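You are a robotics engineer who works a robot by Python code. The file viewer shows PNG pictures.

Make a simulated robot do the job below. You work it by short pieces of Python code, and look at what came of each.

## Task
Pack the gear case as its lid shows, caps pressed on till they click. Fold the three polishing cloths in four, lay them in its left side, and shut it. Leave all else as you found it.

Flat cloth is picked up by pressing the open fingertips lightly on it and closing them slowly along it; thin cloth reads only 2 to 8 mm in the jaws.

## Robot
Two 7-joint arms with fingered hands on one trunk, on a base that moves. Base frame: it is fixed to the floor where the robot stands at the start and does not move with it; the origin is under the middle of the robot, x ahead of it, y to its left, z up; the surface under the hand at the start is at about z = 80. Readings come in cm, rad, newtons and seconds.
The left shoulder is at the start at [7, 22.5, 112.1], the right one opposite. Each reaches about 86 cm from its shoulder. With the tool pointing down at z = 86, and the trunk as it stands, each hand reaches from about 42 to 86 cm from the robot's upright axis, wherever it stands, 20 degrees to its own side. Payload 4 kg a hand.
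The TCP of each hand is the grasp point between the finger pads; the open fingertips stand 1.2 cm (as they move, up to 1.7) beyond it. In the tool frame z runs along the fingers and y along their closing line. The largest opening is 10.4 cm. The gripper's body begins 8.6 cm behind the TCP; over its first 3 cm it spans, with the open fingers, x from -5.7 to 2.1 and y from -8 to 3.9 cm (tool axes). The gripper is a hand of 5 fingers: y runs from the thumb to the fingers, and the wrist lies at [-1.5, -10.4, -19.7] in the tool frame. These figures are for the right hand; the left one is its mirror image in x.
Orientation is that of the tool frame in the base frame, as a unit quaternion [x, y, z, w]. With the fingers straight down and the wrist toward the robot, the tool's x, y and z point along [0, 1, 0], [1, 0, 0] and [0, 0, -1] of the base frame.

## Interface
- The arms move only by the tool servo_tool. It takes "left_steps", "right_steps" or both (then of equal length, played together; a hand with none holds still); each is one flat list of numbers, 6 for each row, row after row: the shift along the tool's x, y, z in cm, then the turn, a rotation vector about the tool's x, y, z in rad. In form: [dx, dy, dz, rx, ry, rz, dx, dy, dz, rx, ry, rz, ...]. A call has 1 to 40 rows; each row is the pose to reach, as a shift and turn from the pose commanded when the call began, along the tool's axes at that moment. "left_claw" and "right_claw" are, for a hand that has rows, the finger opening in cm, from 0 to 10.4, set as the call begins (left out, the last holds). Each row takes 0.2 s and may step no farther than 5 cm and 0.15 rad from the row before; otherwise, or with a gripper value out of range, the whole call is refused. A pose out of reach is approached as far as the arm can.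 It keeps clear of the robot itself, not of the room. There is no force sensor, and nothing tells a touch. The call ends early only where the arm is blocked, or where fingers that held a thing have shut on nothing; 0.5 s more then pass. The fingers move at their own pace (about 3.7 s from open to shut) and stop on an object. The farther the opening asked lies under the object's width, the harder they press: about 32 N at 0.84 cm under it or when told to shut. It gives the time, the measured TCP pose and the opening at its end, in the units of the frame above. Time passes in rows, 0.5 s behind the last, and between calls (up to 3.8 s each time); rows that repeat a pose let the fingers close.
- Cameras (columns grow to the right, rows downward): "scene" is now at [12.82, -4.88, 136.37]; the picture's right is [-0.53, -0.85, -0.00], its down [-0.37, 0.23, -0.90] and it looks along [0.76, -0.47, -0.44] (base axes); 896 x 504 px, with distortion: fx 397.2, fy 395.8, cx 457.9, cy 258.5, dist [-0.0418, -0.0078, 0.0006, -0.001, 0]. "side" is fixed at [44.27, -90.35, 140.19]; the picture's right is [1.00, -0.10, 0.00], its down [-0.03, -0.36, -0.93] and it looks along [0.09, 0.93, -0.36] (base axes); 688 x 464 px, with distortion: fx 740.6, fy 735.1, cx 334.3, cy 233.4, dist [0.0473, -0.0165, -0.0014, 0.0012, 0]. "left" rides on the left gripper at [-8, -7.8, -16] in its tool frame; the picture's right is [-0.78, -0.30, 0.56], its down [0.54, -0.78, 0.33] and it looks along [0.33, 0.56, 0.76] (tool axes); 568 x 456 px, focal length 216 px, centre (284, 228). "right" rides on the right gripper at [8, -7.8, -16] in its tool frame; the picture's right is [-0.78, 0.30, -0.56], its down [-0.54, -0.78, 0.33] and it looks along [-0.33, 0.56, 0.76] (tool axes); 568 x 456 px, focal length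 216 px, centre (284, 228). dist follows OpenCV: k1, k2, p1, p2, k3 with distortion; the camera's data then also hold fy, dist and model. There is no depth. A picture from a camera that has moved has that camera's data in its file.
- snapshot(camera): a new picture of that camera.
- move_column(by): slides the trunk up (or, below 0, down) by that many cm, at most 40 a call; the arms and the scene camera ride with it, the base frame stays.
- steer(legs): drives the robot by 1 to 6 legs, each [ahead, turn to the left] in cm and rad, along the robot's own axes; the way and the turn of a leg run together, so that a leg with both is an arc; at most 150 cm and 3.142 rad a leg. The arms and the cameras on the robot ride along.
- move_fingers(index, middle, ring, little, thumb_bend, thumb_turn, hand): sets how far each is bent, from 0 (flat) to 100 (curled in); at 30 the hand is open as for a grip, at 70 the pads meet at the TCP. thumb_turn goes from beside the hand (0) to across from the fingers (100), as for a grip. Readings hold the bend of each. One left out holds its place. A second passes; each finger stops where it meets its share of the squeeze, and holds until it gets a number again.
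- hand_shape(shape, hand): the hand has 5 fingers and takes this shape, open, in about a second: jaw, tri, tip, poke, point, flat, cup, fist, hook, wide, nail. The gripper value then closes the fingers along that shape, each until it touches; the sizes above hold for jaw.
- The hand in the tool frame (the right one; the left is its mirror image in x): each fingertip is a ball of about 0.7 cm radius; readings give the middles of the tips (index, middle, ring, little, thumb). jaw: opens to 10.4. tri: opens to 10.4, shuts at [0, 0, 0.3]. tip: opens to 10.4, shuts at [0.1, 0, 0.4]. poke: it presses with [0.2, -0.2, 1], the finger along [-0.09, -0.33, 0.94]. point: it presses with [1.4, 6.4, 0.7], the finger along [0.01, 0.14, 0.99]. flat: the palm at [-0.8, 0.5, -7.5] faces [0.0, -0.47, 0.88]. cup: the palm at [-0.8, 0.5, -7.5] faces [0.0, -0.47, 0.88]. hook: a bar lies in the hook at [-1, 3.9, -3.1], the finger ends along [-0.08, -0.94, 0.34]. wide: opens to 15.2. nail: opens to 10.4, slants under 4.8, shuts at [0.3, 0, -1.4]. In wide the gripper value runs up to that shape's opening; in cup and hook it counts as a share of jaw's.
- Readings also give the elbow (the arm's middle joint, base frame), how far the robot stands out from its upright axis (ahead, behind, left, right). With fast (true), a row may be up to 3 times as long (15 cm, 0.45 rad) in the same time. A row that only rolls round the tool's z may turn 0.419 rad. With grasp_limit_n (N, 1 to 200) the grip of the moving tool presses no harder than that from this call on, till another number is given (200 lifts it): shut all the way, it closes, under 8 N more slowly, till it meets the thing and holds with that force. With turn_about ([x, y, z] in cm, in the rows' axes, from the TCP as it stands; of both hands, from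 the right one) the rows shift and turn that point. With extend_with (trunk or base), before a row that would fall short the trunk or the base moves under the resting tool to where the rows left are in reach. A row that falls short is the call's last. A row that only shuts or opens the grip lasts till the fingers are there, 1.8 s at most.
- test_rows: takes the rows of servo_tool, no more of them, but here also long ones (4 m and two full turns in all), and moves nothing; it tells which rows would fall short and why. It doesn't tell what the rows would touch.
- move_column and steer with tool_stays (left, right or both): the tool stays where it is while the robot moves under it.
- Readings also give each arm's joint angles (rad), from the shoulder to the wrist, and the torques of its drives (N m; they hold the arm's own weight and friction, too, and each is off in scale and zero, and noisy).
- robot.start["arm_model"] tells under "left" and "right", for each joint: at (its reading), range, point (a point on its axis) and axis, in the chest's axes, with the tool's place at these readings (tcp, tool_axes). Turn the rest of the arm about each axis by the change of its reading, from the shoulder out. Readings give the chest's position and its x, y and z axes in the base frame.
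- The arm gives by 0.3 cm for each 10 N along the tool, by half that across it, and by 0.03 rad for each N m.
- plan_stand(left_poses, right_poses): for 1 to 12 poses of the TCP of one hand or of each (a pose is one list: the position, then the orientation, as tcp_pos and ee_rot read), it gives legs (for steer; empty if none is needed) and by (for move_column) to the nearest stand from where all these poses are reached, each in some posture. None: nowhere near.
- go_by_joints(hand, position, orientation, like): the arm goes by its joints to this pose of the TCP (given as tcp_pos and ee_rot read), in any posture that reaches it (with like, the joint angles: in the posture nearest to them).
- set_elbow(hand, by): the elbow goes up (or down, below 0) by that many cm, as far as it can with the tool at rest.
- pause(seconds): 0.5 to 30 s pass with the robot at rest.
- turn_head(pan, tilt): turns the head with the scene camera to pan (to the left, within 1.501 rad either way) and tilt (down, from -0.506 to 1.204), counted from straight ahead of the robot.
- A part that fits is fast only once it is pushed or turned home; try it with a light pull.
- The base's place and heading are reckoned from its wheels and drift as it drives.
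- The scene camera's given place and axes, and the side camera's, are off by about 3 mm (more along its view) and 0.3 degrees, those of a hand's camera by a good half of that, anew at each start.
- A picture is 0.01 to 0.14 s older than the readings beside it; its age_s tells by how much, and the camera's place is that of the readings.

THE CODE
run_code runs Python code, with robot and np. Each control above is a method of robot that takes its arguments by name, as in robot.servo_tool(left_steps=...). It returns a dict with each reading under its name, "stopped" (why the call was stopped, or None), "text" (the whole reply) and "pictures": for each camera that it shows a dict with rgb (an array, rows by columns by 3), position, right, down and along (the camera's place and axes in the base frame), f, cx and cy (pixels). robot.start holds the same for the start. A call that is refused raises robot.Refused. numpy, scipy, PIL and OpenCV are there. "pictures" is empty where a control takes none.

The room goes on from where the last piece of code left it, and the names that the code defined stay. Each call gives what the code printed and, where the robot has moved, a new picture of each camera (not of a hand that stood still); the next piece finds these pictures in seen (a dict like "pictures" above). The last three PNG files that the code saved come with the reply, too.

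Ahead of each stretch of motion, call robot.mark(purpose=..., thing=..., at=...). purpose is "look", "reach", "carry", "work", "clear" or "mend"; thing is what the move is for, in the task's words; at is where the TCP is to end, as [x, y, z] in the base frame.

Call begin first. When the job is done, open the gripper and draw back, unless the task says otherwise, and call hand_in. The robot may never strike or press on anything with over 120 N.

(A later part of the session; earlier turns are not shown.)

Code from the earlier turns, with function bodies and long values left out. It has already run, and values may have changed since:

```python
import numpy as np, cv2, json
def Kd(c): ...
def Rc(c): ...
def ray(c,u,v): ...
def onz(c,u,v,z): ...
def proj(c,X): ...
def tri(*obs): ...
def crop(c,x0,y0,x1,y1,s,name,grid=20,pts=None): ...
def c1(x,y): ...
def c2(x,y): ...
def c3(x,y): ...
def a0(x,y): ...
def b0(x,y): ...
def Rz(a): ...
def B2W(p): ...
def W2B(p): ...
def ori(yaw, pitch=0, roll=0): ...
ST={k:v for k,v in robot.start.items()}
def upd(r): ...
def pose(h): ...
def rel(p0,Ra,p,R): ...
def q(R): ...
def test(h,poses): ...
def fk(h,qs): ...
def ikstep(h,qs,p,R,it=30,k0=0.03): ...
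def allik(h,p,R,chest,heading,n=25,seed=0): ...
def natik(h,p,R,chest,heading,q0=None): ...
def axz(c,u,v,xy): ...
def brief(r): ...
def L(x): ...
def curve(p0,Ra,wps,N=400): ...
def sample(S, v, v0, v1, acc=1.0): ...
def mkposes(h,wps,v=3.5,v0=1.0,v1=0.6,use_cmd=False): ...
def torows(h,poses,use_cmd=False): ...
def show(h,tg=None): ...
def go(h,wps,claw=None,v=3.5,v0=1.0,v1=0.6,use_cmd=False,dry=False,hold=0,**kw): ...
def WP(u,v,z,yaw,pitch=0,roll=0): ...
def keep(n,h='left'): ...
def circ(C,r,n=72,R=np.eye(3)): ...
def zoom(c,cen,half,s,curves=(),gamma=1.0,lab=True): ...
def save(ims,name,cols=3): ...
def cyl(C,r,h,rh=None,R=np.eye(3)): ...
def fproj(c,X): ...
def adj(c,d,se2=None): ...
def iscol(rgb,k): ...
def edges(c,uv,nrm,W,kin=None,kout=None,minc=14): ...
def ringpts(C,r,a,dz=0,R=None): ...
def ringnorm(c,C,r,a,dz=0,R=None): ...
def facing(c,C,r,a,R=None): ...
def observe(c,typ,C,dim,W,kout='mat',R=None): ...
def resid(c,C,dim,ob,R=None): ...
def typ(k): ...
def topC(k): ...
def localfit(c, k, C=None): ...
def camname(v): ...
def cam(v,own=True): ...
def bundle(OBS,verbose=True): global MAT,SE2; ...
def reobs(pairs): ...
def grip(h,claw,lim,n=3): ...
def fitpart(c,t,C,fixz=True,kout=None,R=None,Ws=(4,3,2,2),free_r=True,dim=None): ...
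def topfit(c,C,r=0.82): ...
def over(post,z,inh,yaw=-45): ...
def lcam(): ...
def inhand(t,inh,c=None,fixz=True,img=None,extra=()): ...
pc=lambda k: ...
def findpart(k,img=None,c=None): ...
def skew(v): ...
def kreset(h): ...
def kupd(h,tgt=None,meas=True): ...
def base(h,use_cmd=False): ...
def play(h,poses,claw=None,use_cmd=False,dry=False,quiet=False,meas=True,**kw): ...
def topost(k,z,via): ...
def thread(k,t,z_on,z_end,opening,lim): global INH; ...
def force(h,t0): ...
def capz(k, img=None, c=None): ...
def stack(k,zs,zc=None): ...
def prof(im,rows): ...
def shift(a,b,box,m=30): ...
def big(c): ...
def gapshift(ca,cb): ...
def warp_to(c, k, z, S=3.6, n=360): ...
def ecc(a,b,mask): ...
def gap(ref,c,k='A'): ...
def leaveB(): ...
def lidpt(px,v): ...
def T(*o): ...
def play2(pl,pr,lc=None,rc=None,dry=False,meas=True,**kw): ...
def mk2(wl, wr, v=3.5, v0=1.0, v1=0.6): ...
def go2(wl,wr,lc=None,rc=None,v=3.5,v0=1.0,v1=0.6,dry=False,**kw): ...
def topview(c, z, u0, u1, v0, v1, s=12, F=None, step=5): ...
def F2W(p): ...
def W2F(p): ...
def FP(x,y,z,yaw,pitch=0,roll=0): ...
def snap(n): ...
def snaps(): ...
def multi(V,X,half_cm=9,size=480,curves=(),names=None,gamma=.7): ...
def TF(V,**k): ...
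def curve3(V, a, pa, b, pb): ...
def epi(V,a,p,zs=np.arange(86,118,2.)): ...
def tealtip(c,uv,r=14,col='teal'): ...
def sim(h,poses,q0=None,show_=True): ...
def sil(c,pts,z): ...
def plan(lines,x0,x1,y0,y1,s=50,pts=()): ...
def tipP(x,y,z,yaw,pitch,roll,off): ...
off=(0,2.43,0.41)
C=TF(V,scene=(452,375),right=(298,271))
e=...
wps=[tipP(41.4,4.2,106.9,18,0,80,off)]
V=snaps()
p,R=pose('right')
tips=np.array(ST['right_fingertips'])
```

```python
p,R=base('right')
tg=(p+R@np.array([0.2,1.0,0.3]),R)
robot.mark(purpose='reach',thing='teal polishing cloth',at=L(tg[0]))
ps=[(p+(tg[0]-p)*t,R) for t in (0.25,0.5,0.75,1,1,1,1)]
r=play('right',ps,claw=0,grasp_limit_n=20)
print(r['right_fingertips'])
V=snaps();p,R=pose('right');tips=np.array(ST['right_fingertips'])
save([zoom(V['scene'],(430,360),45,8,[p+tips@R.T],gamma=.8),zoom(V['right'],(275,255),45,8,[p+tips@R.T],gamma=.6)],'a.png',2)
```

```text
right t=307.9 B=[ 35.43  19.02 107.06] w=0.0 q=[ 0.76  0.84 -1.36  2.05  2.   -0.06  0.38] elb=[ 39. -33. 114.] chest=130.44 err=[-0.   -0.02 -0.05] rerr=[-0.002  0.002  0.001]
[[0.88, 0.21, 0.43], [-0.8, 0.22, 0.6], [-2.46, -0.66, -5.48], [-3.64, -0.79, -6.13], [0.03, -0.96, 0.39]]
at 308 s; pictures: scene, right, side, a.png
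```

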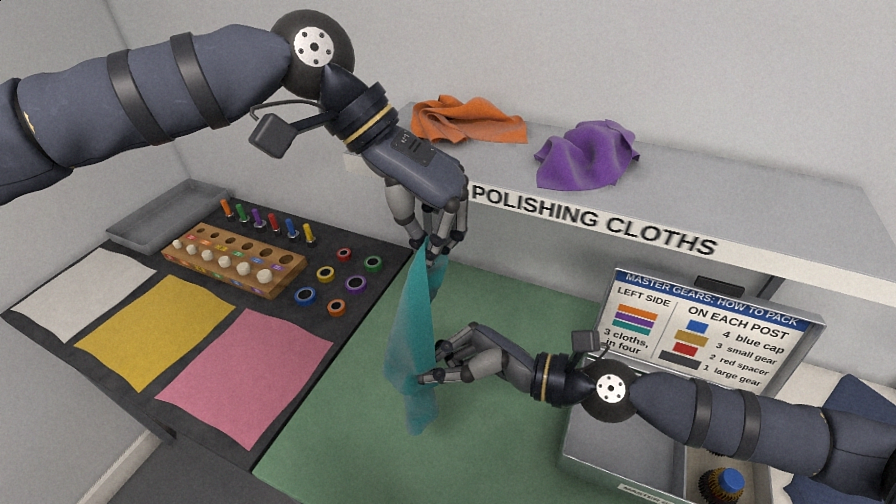

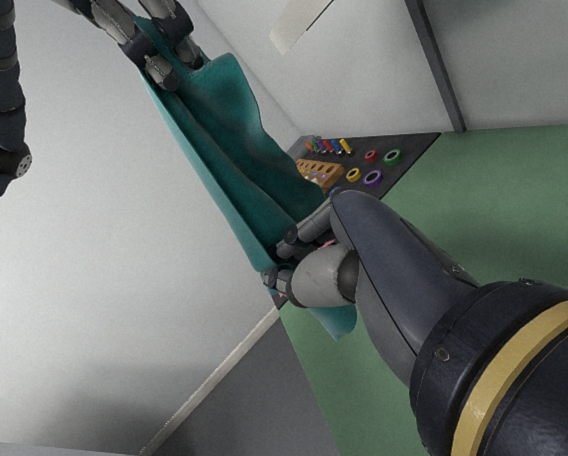

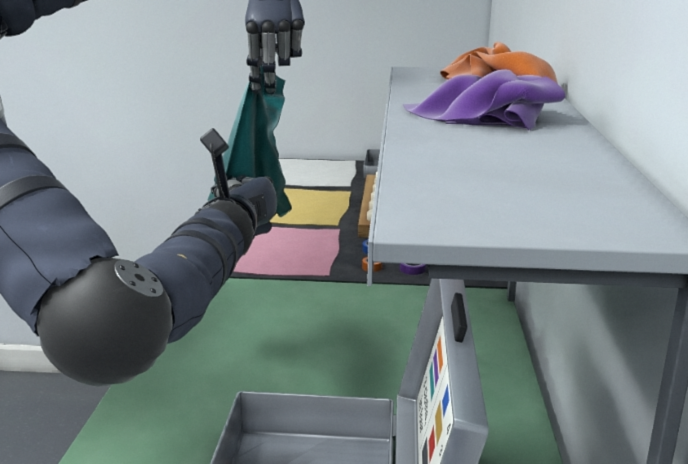

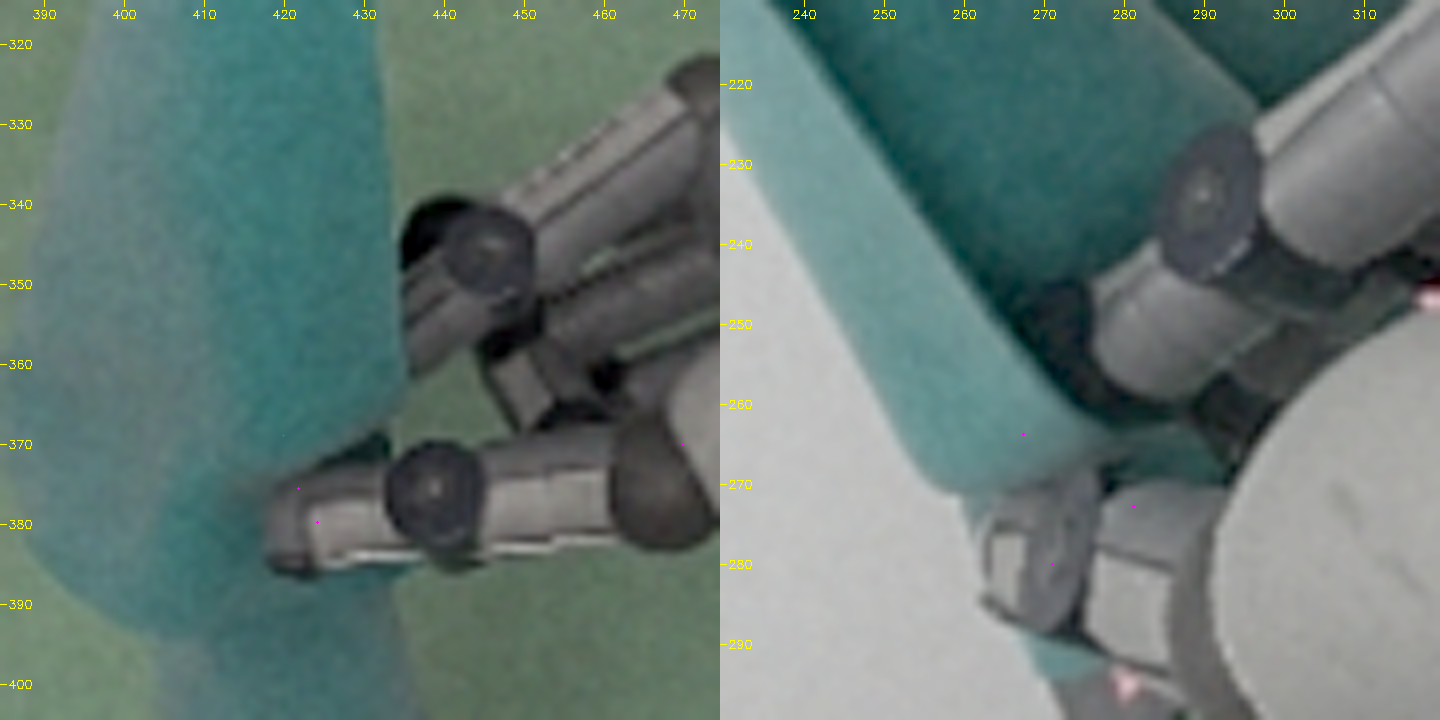

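```python
wl=[FP(44,8.5,118.5,-72),FP(41,12.8,110,-42)]
wr=[FP(40,-1.5,107,25,0,50),FP(41,-6.8,110,42,0,0)]
pl,pr=mk2(wl,wr,v=3.5)
print([round(float(np.linalg.norm(a[0]-b[0])),1) for a,b in zip(pl,pr)])
play2(pl,pr,dry=True)
qr=sim('right',pr);ql=sim('left',pl,show_=False)
chest=np.array(ST['chest position']);hd=ST['robot x, y, heading'][2]
x,Rr,pts,axs=fk('right',qr);print('shoulder',W2F(Rz(hd)@pts[1]+chest).round(1))
for h,y,yw,q0 in(('right',-6.8,42,qr),('left',12.8,-42,ql)):
    for x,z,pt in((36,106,-15),(34,106,-20),(38,106,0),(63,87,0),(66,84,0),(68,84,10),(70,84,20),(42,82.5,25),(38,82.5,25)):
        m=natik(h,*FP(x,y,z,yw,pt),chest,hd,q0);print(h,x,z,pt,m[0],m[1],m[2].round(2),'wrB',W2B(m[3][5]).round(0),'elbB',W2B(m[3][3]).round(0))
```

```text
[16.0, 15.6, 15.3, 15.3, 15.4, 15.7, 15.9, 16.2, 16.6, 17.0, 17.5, 18.0, 18.5, 18.9, 19.2, 19.5, 19.6]
17 rows ['every row is in reach']
0 [ 0.86  0.87 -1.45  2.07  1.97 -0.03  0.43] 0.0 elb [ 24. -47. 116.] wr [ 36. -19. 110.]
3 [ 1.54  0.87 -2.1   2.14  2.09  0.12  0.44] 0.0 elb [ 29. -47. 129.] wr [ 37. -20. 115.]
6 [ 2.01  0.69 -2.51  2.21  2.3   0.19  0.31] 0.0 elb [ 31. -43. 140.] wr [ 37. -20. 120.]
9 [ 2.29  0.48 -2.57  2.28  2.53  0.23  0.07] 5.7 elb [ 30. -37. 149.] wr [ 36. -17. 126.]
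12 [ 2.5   0.27 -2.57  2.35  2.79  0.25 -0.2 ] 8.7 elb [ 27. -31. 155.] wr [ 34. -13. 130.]
15 [ 2.61  0.12 -2.57  2.38  2.86  0.27 -0.27] 9.3 elb [ 25. -26. 158.] wr [ 32. -11. 132.]
16 [ 2.63  0.09 -2.57  2.38  2.86  0.28 -0.27] 9.4 elb [ 24. -25. 158.] wr [ 31. -10. 132.]
shoulder [  6.8 -22.6 130.5]
right 36 106 -15 -8.6 3 [ 2.64 -0.19 -2.57  2.36  2.39  0.16  0.42] wrB [ 30.   5. 129.] elbB [ 28.  -5. 158.]
right 34 106 -20 -6.2 3 [ 2.64 -0.2  -2.57  2.35  2.09  0.05  0.77] wrB [ 31.   6. 129.] elbB [ 28.  -5. 158.]
right 38 106 0 -10.4 3 [ 2.53  0.02 -2.57  2.47  2.86  0.49 -0.29] wrB [ 30.   1. 128.] elbB [ 34. -10. 157.]
right 63 87 0 0.6 3 [ 1.33  0.39 -1.96  1.18  1.37 -0.41  0.24] wrB [ 58.   8. 107.] elbB [ 47. -16. 122.]
right 66 84 0 0.7 2 [ 1.15  0.3  -1.68  0.9   1.47 -0.5  -0.14] wrB [ 60.   9. 104.] elbB [ 45. -14. 117.]
right 68 84 10 0.72 2 [ 1.05  0.32 -1.54  0.87  1.55 -0.36 -0.36] wrB [ 61.   7. 102.] elbB [ 44. -15. 115.]
right 70 84 20 0.5 3 [ 1.2   0.26 -2.06  0.77  0.61  0.19  1.01] wrB [61.  5. 99.] elbB [ 45. -13. 118.]
right 42 82.5 25 0.51 5 [ 0.82  0.79 -1.88  1.86  2.35  0.58 -1.31] wrB [35. -7. 96.] elbB [ 40. -32. 113.]
right 38 82.5 25 0.55 5 [ 0.73  0.83 -1.86  1.94  2.31  0.64 -1.36] wrB [31. -8. 96.] elbB [ 38. -34. 113.]
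left 36 106 -15 0.1 4 [ 1.48  0.95 -1.59  2.41  1.2  -1.27  0.78] wrB [ 24.  29. 128.] elbB [  7.  55. 129.]
left 34 106 -20 0.09 4 [ 1.53  0.9  -1.62  2.42  1.27 -1.33  0.83] wrB [ 24.  27. 128.] elbB [  9.  55. 129.]
left 38 106 0 0.03 4 [ 1.33  1.11 -1.52  2.49  0.94 -1.06  0.77] wrB [ 21.  31. 126.] elbB [  2.  56. 127.]
left 63 87 0 0.98 2 [ 1.09  0.58 -1.53  1.24  1.27 -0.6  -0.03] wrB [ 44.  41. 107.] elbB [ 15.  48. 117.]
left 66 84 0 0.85 2 [ 1.06  0.45 -1.48  0.97  1.44 -0.57 -0.29] wrB [ 46.  42. 104.] elbB [ 18.  45. 116.]
left 68 84 10 0.26 3 [ 1.35  0.36 -2.3   0.92  0.34  0.17  1.45] wrB [ 45.  44. 102.] elbB [ 22.  45. 122.]
left 70 84 20 0.58 3 [ 1.18  0.41 -1.99  0.81  0.39  0.25  1.14] wrB [44. 46. 99.] elbB [ 20.  45. 118.]
left 42 82.5 25 0.65 4 [ 0.32  0.96 -1.24  1.87 -0.74 -0.26  1.53] wrB [17. 35. 96.] elbB [ -5.  50. 111.]
left 38 82.5 25 0.56 4 [ 0.26  1.01 -1.29  1.95 -0.9  -0.34  1.66] wrB [14. 34. 96.] elbB [ -7.  50. 112.]
at 312 s; pictures: scene, side
```

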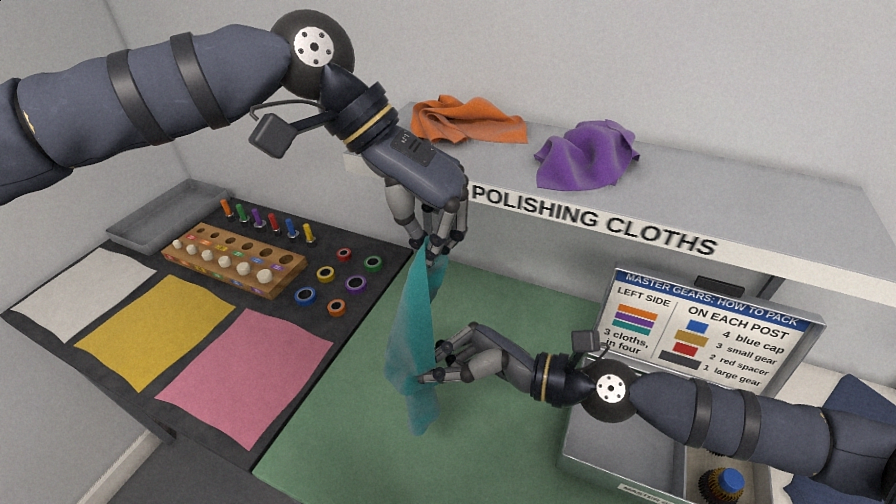

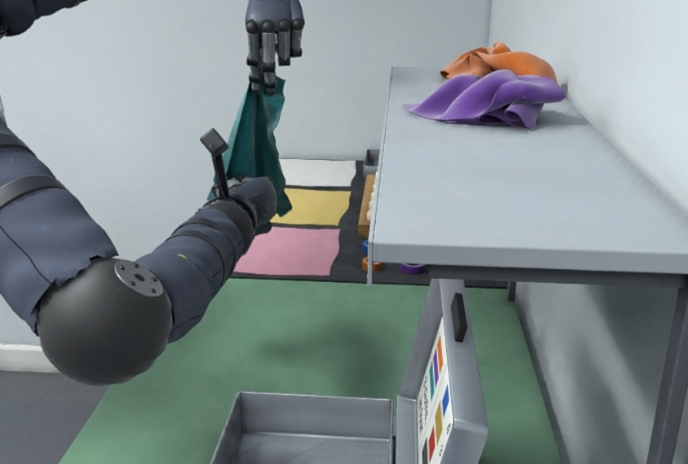

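```python
wl=[FP(46,5,121,-90),FP(44,9,117,-65),FP(42,11.8,110,-42)]
wr=[FP(42,-1,106,35,0,72),FP(43,-5.5,107,42,0,40),FP(42,-7.8,110,42,0,0)]
pl,pr=mk2(wl,wr,v=3.5)
print([round(float(np.linalg.norm(a[0]-b[0])),1) for a,b in zip(pl,pr)])
t=robot.test_rows(left_steps=torows('left',pl),right_steps=torows('right',pr));print(t['text'][:600])
qr=sim('right',pr);ql=sim('left',pl)
```

```text
[16.2, 16.3, 16.4, 16.6, 16.8, 16.9, 17.1, 17.3, 17.6, 17.8, 18.0, 18.2, 18.5, 18.8, 19.1, 19.3, 19.5, 19.6]
every row is in reach
left fingertips at the last pose, as now bent (base frame): [[38.1, 19.6, 109.6], [39.2, 21.2, 109.6], [39.3, 22.9, 116.5], [39.9, 23.9, 117.0], [38.2, 20.8, 109.8]]
right fingertips at the last pose, as now bent (base frame): [[41.9, 1.9, 109.7], [43.4, 0.7, 109.6], [44.5, -0.5, 116.6], [45.3, -1.4, 117.1], [42.3, 0.8, 109.7]]
0 [ 0.67  0.83 -1.21  2.02  1.99 -0.2   0.35] 0.0 elb [ 22. -46. 112.] wr [ 37. -19. 109.]
3 [ 0.65  0.78 -0.99  1.82  2.12 -0.72  0.12] 0.0 elb [ 22. -45. 112.] wr [ 44. -23. 111.]
6 [ 0.82  0.85 -1.05  1.88  1.89 -0.81  0.23] 0.0 elb [ 24. -46. 116.] wr [ 45. -24. 117.]
9 [ 0.98  0.89 -1.11  2.01  1.62 -0.91  0.37] 0.0 elb [ 25. -47. 119.] wr [ 44. -22. 122.]
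12 [ 1.11  0.89 -1.17  2.18  1.3  -1.05  0.58] 0.0 elb [ 27. -47. 121.] wr [ 40. -20. 127.]
15 [ 1.21  0.85 -1.22  2.29  1.1  -1.23  0.7 ] 0.0 elb [ 29. -46. 123.] wr [ 36. -17. 129.]
17 [ 1.24  0.83 -1.24  2.32  1.05 -1.29  0.72] 0.0 elb [ 29. -46. 123.] wr [ 35. -16. 130.]
0 [ 1.87  0.61 -1.63  1.69  2.26 -1.17 -0.77] 0.0 elb [ 34.  39. 139.] wr [ 50.  13. 142.]
3 [ 1.87  0.72 -1.63  1.83  2.12 -1.06 -0.51] 0.0 elb [ 32.  42. 138.] wr [ 48.  15. 141.]
6 [ 1.88  0.84 -1.68  2.01  1.93 -0.96 -0.2 ] 0.0 elb [ 30.  46. 137.] wr [ 44.  18. 139.]
9 [ 1.88  0.94 -1.73  2.16  1.68 -0.91  0.15] 0.0 elb [ 28.  48. 137.] wr [ 40.  19. 136.]
12 [ 1.82  1.   -1.76  2.27  1.42 -0.91  0.46] 0.0 elb [ 27.  49. 135.] wr [ 38.  20. 133.]
15 [ 1.74  1.02 -1.76  2.34  1.21 -0.95  0.69] 0.0 elb [ 26.  49. 133.] wr [ 36.  20. 131.]
17 [ 1.7   1.03 -1.74  2.36  1.15 -0.97  0.76] 0.0 elb [ 26.  49. 133.] wr [ 35.  20. 130.]
at 316 s; pictures: scene, side
```

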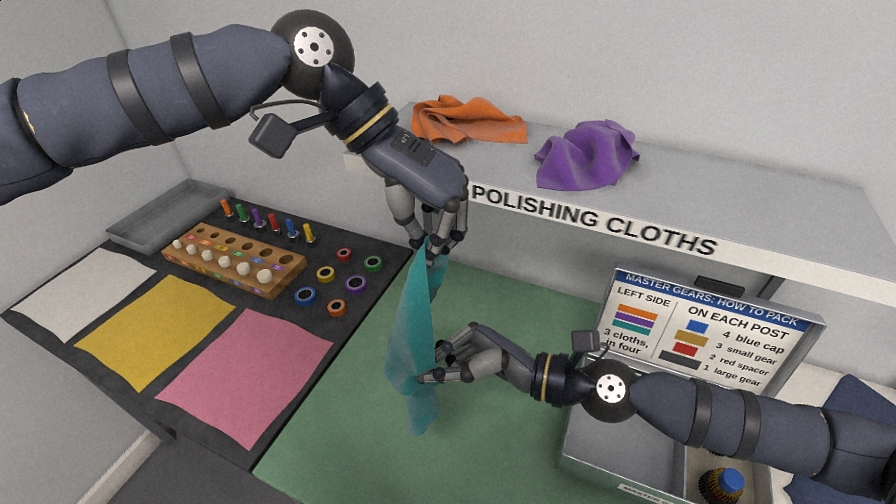

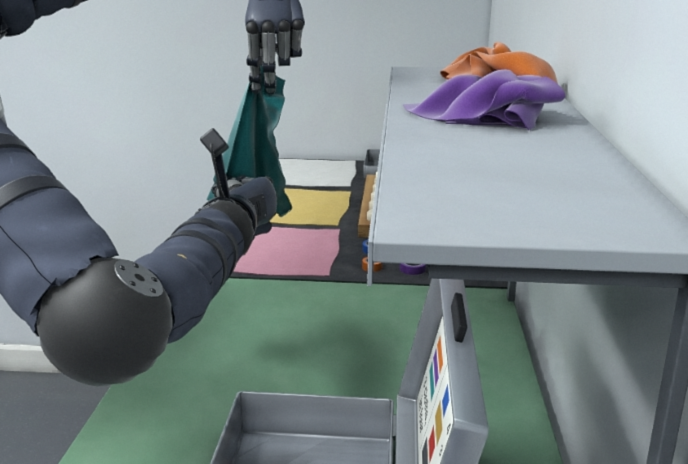

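```python
wl=[FP(46,5,121,-90),FP(44,9,117,-65),FP(40,11.9,108.5,-42,-8)]
wr=[FP(42,-1,106,35,0,72),FP(43,-5.5,107,42,0,40),FP(40,-7.9,108.5,42,-8,0)]
robot.mark(purpose='work',thing='teal polishing cloth',at=L(wr[-1][0]))
r=go2(wl,wr,v=3.5)
V=snaps()
save(multi(V,F2W([40,2,98]),half_cm=18,size=720),'a.png',2)
```

```text
left t=320.7 B=[ 32.18  26.51 108.52] w=0.0 q=[ 2.05  0.87 -2.15  2.35  1.25 -0.84  0.87] elb=[  8.  54. 140.] chest=130.5 err=[ 0.01 -0.08  0.02] rerr=[-0.005 -0.004  0.003]
right t=320.7 B=[ 39.96   8.5  108.54] w=0.0 q=[ 1.38  0.78 -1.4   2.3   1.13 -1.32  0.79] elb=[ 46. -29. 126.] chest=130.5 err=[0.05 0.14 0.04] rerr=[ 0.002 -0.005 -0.002]
at 321 s; pictures: scene, right, left, side, a.png
```

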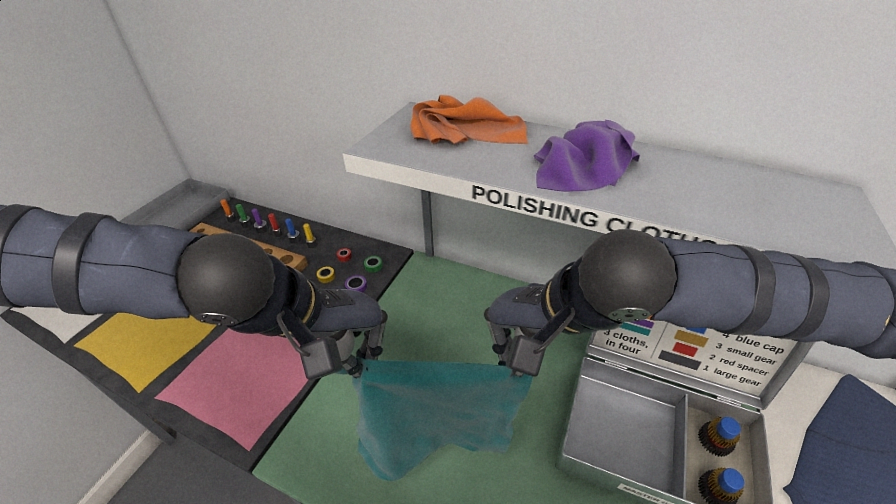

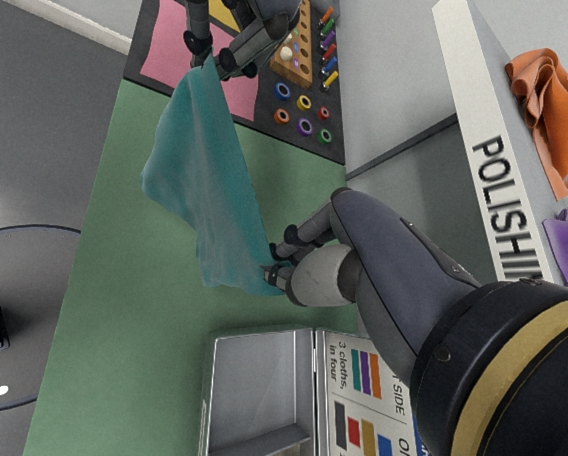

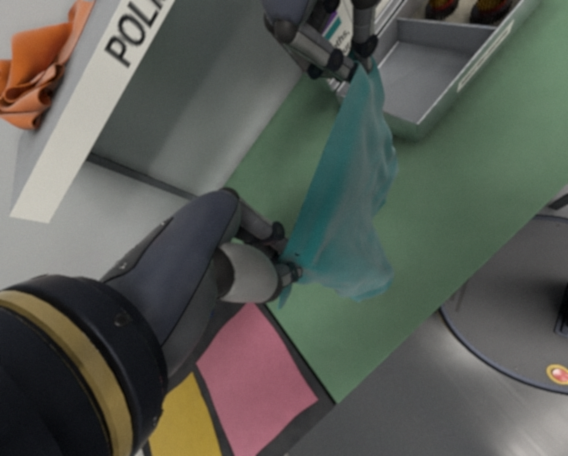

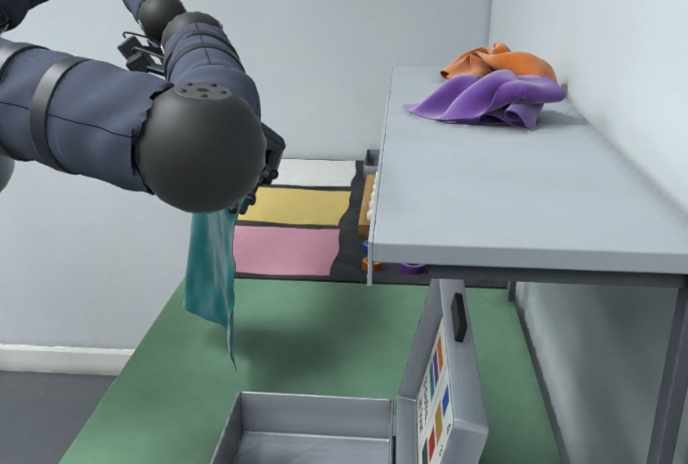

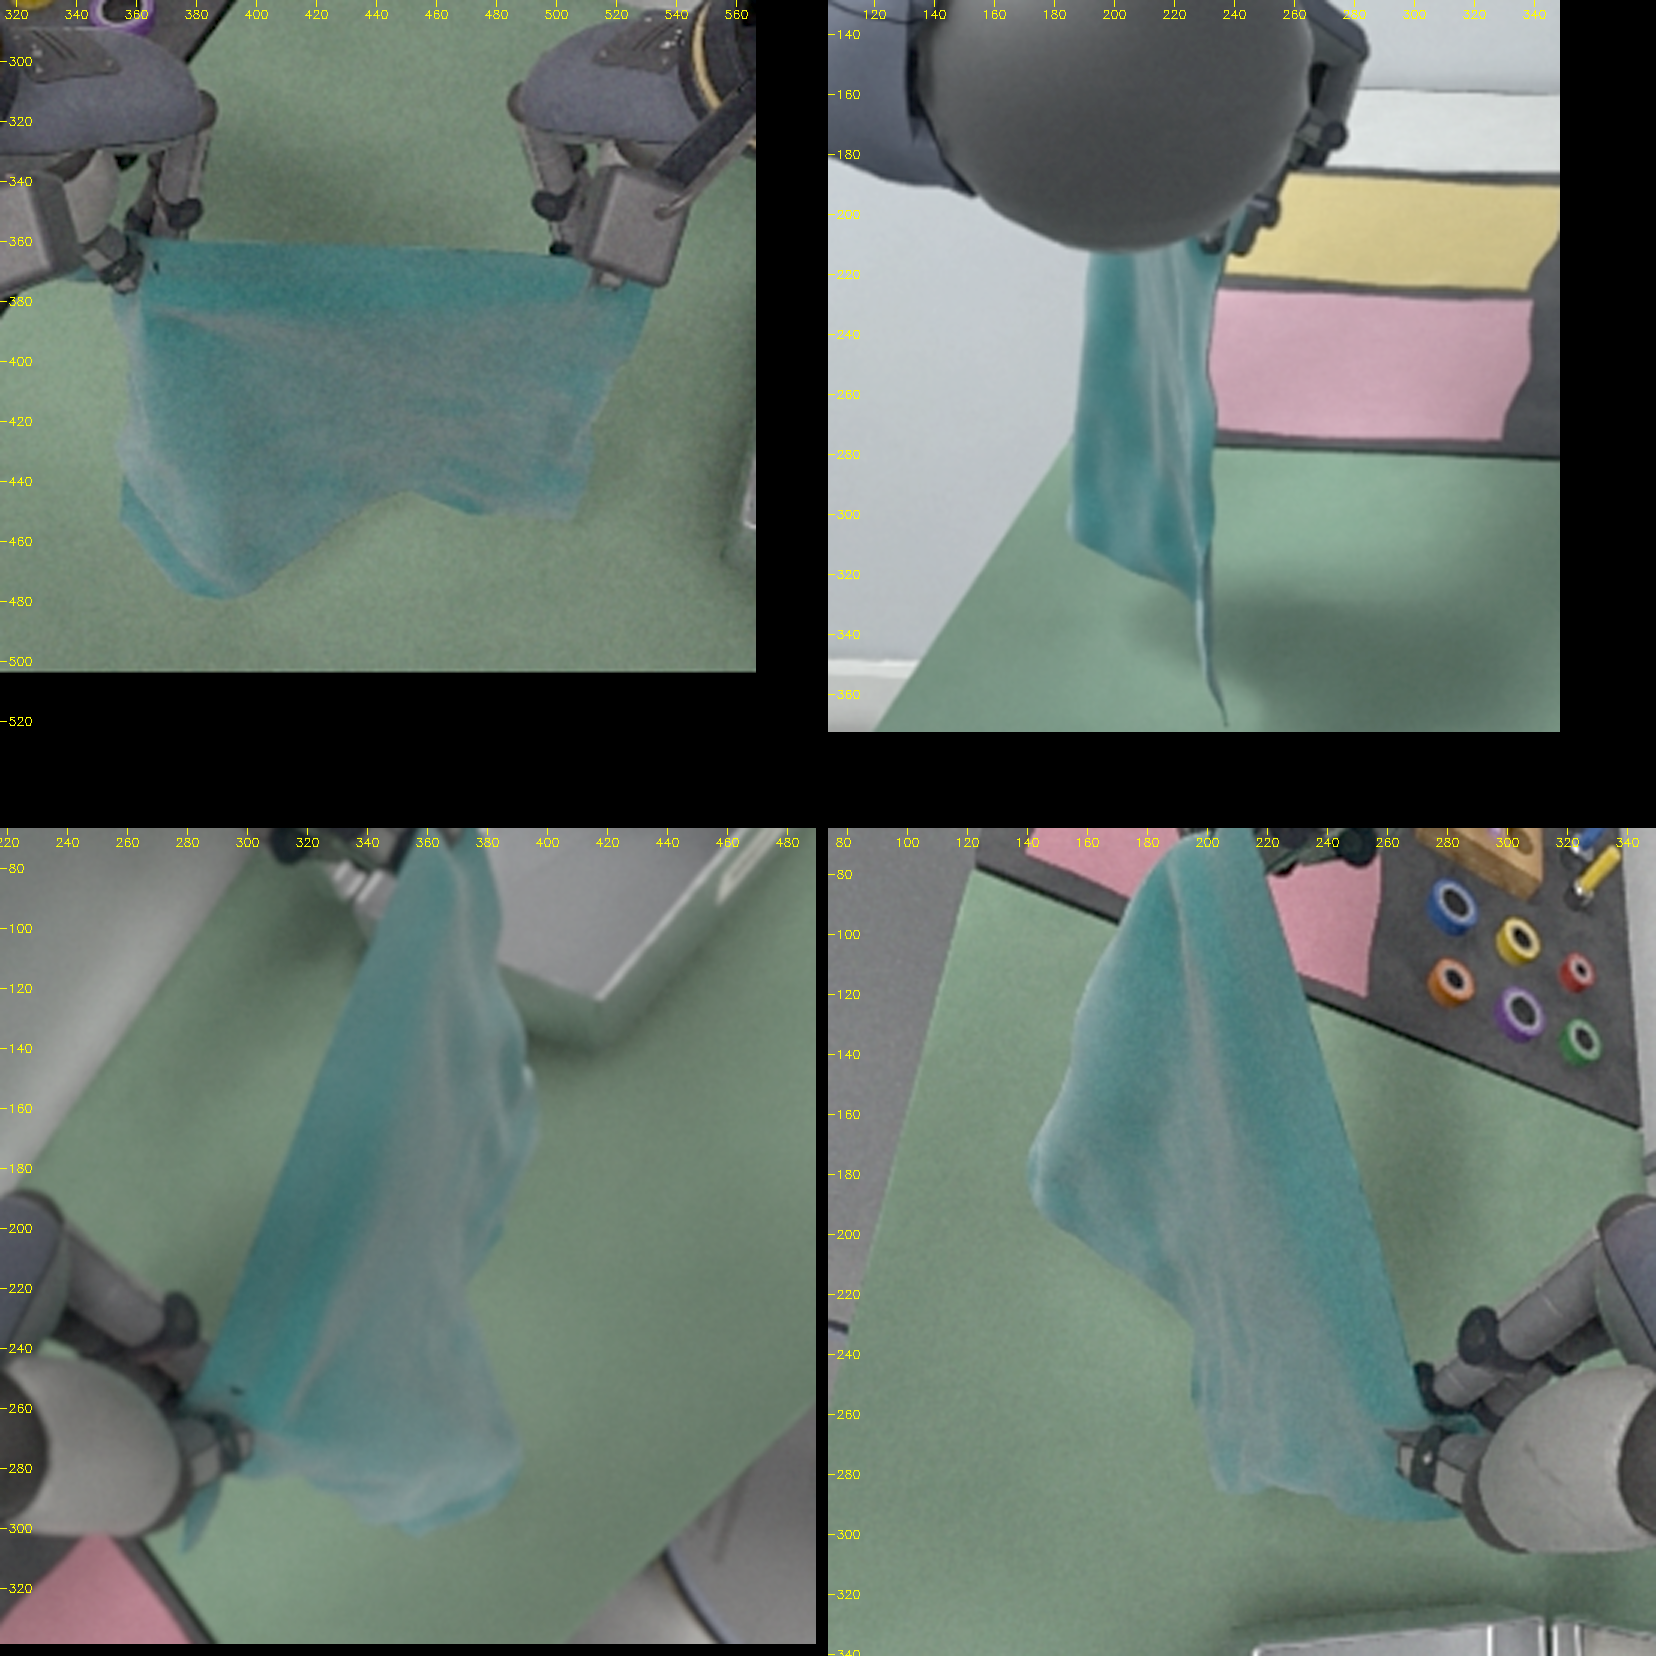

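```python
V=snaps()
save([zoom(V['scene'],(385,440),45,8,gamma=.8),zoom(V['left'],(350,275),45,8,gamma=.8),zoom(V['side'],(210,320),60,6,gamma=.7),zoom(V['scene'],(360,372),30,12,gamma=.7)],'a.png',2)
BR=TF(V,scene=(505,452),side=(237.5,371),right=(204,285))
BL=TF(V,scene=(355,453),left=(358,301))
e=curve3(V,'scene',[(362,462),(372,473),(386,479),(400,476),(420,460),(440,446),(452,443),(475,451)],'left',[(358,301),(372,297),(385,290),(391,275),(385,250),(377,230),(374,217),(384,203),(388,190),(397,165)])
```

```text
[38.76 -8.39 83.89] [0.1, 0.18, 0.18]
[37.41 15.34 87.89] [0.38, 0.38]
(362, 462) [39.3 16.5 78.2] 0.11
(372, 473) [36.5 14.  80.9] 0.01
(386, 479) [34.8 11.1 83.5] 0.0
(400, 476) [34.9  8.7 84.8] 0.05
(420, 460) [36.4  5.5 87.1] 0.02
(440, 446) [38.6  2.4 87. ] 0.0
(452, 443) [39.8  0.5 85. ] 0.02
(475, 451) [40.  -3.4 81. ] 0.01
at 322 s; pictures: a.png
```

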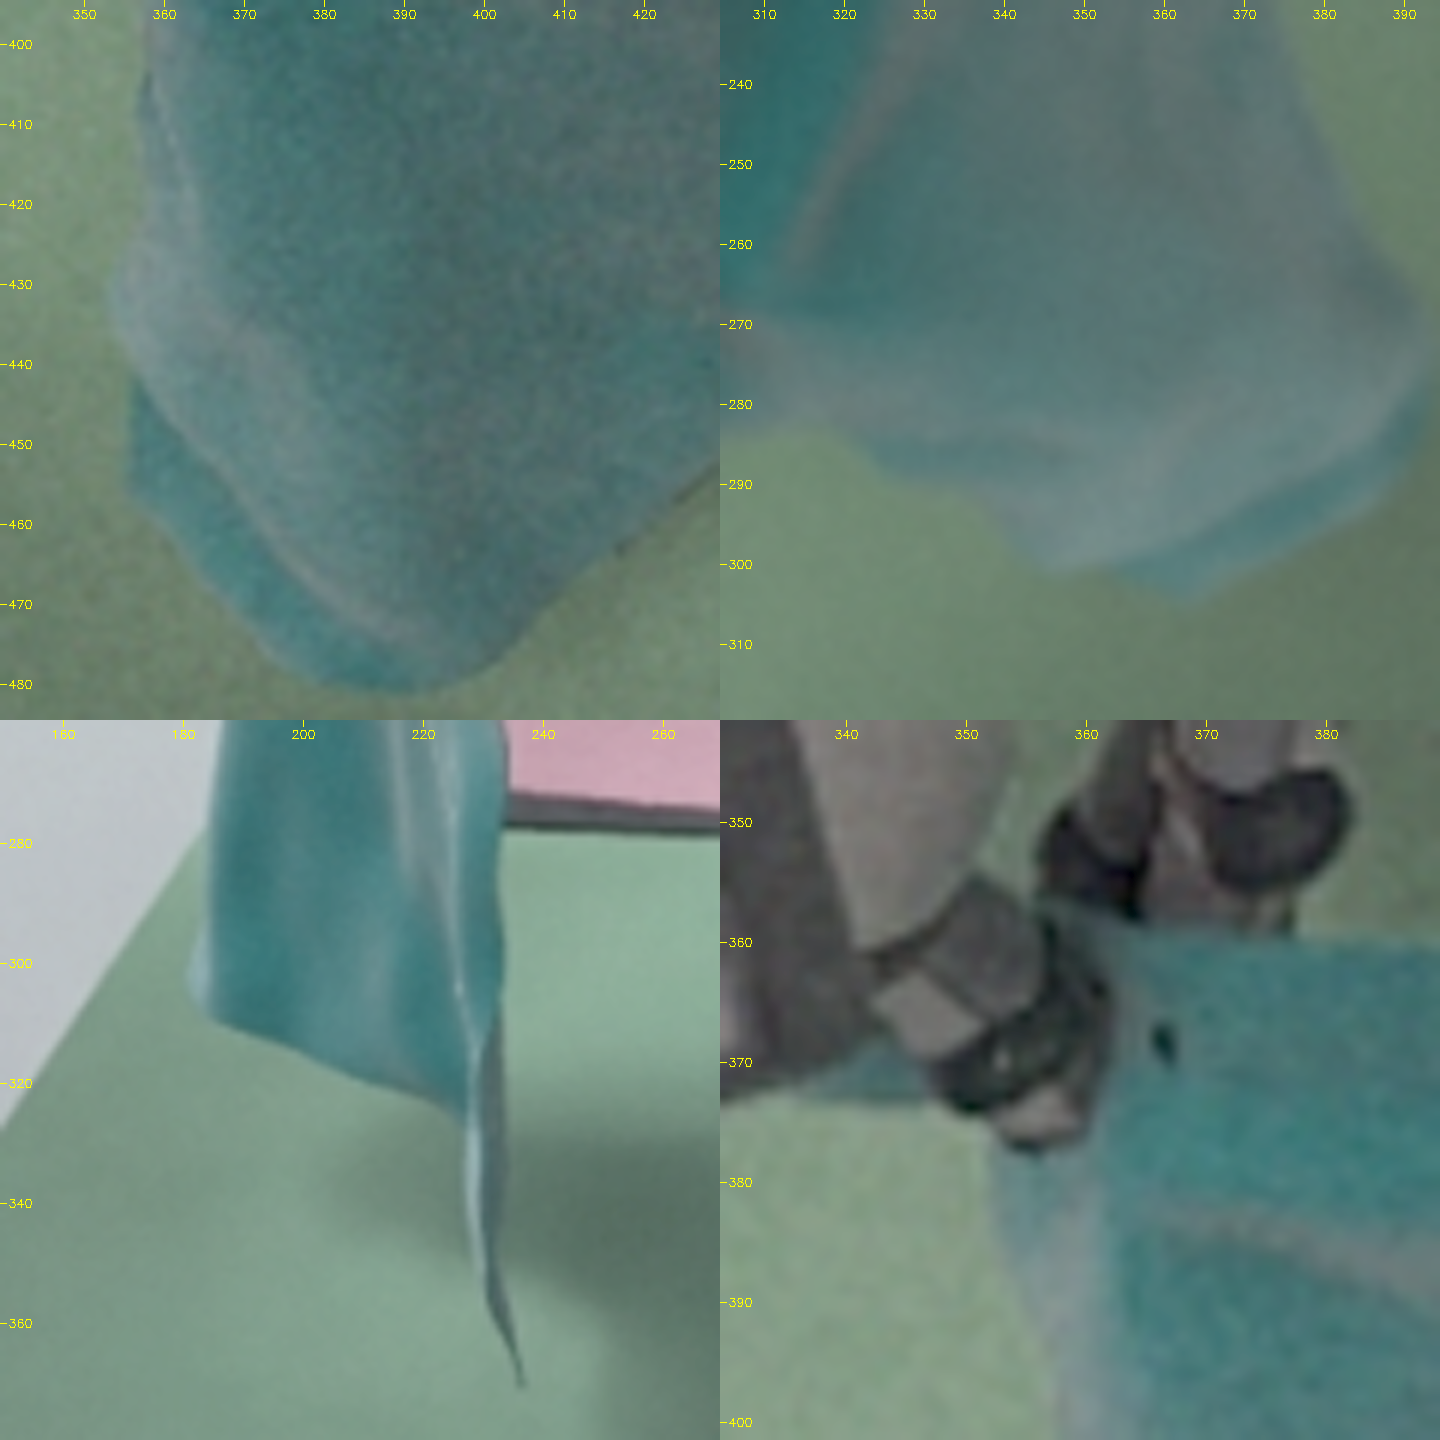

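```python
def boxd(P,lo,hi):
    return np.linalg.norm(np.maximum(np.maximum(lo-P,P-hi),0),axis=-1)
def clear(h,poses,q0=None,step=3,pr_=True):
    chest=np.array(ST['chest position']);hd=ST['robot x, y, heading'][2];qs=np.array(ST[h+'_joint angles'] if q0 is None else q0);mn=[99,99]
    for i,(p,R) in enumerate(poses):
        qs,e,er,pts=ikstep(h,qs,Rz(hd).T@(p-chest),Rz(hd).T@R,6,0.03)
        el=Rz(hd)@pts[3]+chest;wr=Rz(hd)@pts[5]+chest;sg=1 if h=='right' else -1
        S=[(el+(wr-el)*t,5.8-1.6*min(1,t*2)) for t in np.linspace(0,1,12)]+[(p+R@np.array(a),r_) for a,r_ in(((8*sg,-7.8,-16),2.5),((-1.5*sg,-6,-13),4),((-1.5*sg,1,-8),4))]
        P=np.array([W2B(s[0]) for s in S]);rr=np.array([s[1] for s in S])
        ds=(boxd(P,np.array([58.3,-34,117.8]),np.array([85,44,121.2]))-rr).min()
        dl=min((boxd(P,np.array([60.8+4.6*t,-32.6,86.6+19.3*t]),np.array([63.8+4.6*t,-1.2,88+19.3*t]))-rr).min() for t in np.linspace(0,1,8))
        mn=[min(mn[0],ds),min(mn[1],dl)]
        if pr_ and (i%step==0 or i==len(poses)-1): print(i,W2F(p).round(1),qs.round(2),'e',round(e,1),'elbB',W2B(el).round(0),'shelf %.1f lid %.1f'%(ds,dl))
    print(h,'min clearance',np.round(mn,1));return qs
yc=3.0;hw=9.65
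def lay(yc,hw,path,rl=8,rr=0):
    return [FP(x,yc+dy+hw,z,-yl,pt,rl) for x,z,dy,yl,yr,pt in path],[FP(x,yc+dy-hw,z,yr,pt,rr) for x,z,dy,yl,yr,pt in path]
path=[(42,104.5,-0.8,42,40,-8),(47,100.5,-0.3,40,35,-5),(52,95.5,0,38,30,0),(57,90.5,0,36,27,2),(62,86.3,0,35,25,5),(67,84.5,0,35,25,8)]
wl,wr=lay(yc,hw,path);pl,pr=mk2(wl,wr,v=2.2,v0=1.0,v1=0.8)
play2(pl,pr,dry=True);qr=clear('right',pr);ql=clear('left',pl)
```

```text
18 rows ['every row is in reach']
0 [ 40.5  -7.7 107.1] [ 1.35  0.78 -1.42  2.28  1.09 -1.3   0.79] e 0.0 elbB [ 46. -29. 125.] shelf 7.3 lid 20.7
3 [ 44.6  -7.1 102.3] [ 1.26  0.73 -1.47  2.14  0.94 -1.21  0.8 ] e 0.0 elbB [ 46. -28. 123.] shelf 6.9 lid 19.2
6 [49.6 -6.8 98. ] [ 1.16  0.69 -1.49  1.97  0.79 -1.09  0.82] e 0.0 elbB [ 45. -27. 120.] shelf 7.2 lid 16.5
9 [54.2 -6.6 93.3] [ 1.08  0.62 -1.49  1.78  0.66 -0.95  0.83] e 0.0 elbB [ 45. -25. 117.] shelf 7.9 lid 14.3
12 [58.9 -6.6 88.7] [ 1.01  0.53 -1.48  1.53  0.6  -0.8   0.8 ] e 0.0 elbB [ 44. -22. 115.] shelf 8.3 lid 11.7
15 [64.3 -6.6 85.3] [ 0.99  0.41 -1.46  1.23  0.61 -0.62  0.72] e 0.0 elbB [ 43. -19. 114.] shelf 8.7 lid 8.9
17 [67.  -6.6 84.5] [ 1.    0.35 -1.47  1.07  0.67 -0.53  0.64] e 0.0 elbB [ 43. -17. 114.] shelf 8.4 lid 7.6
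right min clearance [6.9 7.6]
0 [ 40.5  11.8 107.1] [ 1.99  0.84 -2.13  2.34  1.15 -0.88  0.91] e 0.0 elbB [  9.  54. 139.] shelf 19.4 lid 38.2
3 [ 44.6  12.1 102.3] [ 1.79  0.8  -2.09  2.23  0.91 -0.92  0.94] e 0.0 elbB [ 12.  53. 135.] shelf 17.4 lid 36.1
6 [49.6 12.5 98. ] [ 1.6   0.8  -2.03  2.05  0.77 -0.83  0.91] e 0.0 elbB [ 12.  53. 130.] shelf 16.0 lid 35.1
9 [54.2 12.7 93.3] [ 1.43  0.75 -1.95  1.85  0.65 -0.72  0.91] e 0.0 elbB [ 13.  53. 126.] shelf 16.6 lid 34.5
12 [58.9 12.6 88.7] [ 1.29  0.66 -1.88  1.6   0.6  -0.6   0.87] e 0.0 elbB [ 15.  51. 122.] shelf 18.6 lid 34.3
15 [64.3 12.6 85.3] [ 1.2   0.55 -1.84  1.3   0.62 -0.43  0.79] e 0.0 elbB [ 17.  48. 119.] shelf 17.6 lid 33.5
17 [67.  12.6 84.5] [ 1.19  0.49 -1.85  1.15  0.7  -0.34  0.72] e 0.0 elbB [ 18.  47. 119.] shelf 16.9 lid 33.3
left min clearance [16.  33.3]
at 322 s; pictures: scene, side
```

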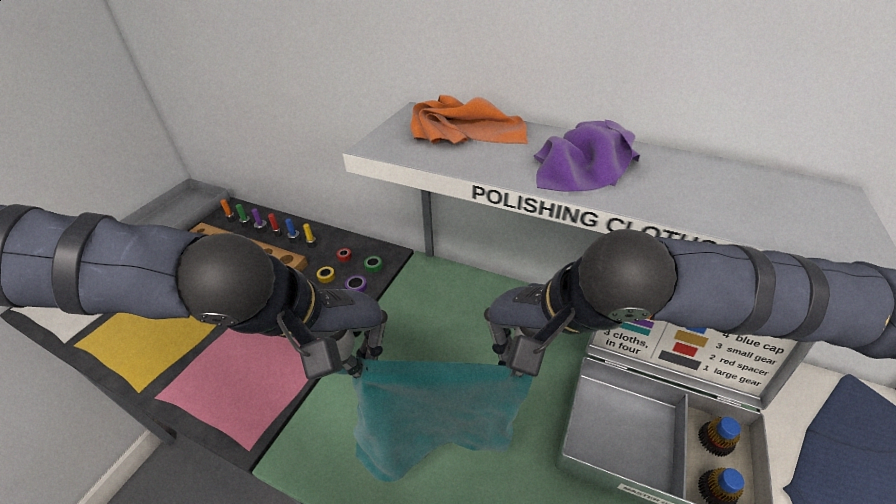

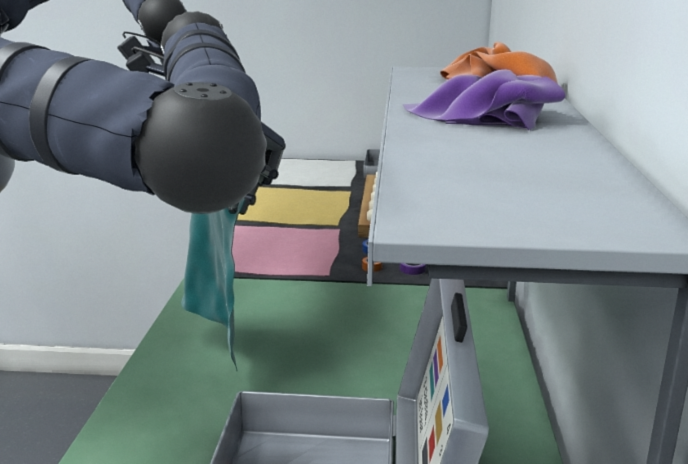

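```python
robot.mark(purpose='work',thing='teal polishing cloth',at=L(wr[-1][0]))
r=play2(pl,pr)
V=snaps()
save([topview(V['scene'],80.3,33,75,-18,24,16,F=F2W),zoom(V['side'],(340,320),100,3,gamma=.8)],'a.png',2)
```

```text
left t=325.9 B=[56.76 37.78 84.54] w=0.0 q=[ 1.31  0.44 -2.08  1.15  0.6  -0.26  1.01] elb=[ 20.  46. 122.] chest=130.34 err=[ 0.03 -0.04  0.04] rerr=[-0.001  0.003 -0.005]
right t=325.9 B=[64.28 20.07 84.54] w=0.0 q=[ 1.03  0.35 -1.52  1.08  0.68 -0.52  0.68] elb=[ 44. -17. 114.] chest=130.34 err=[0.01 0.02 0.04] rerr=[-0.003  0.001  0.   ]
at 326 s; pictures: scene, right, left, side, a.png
```

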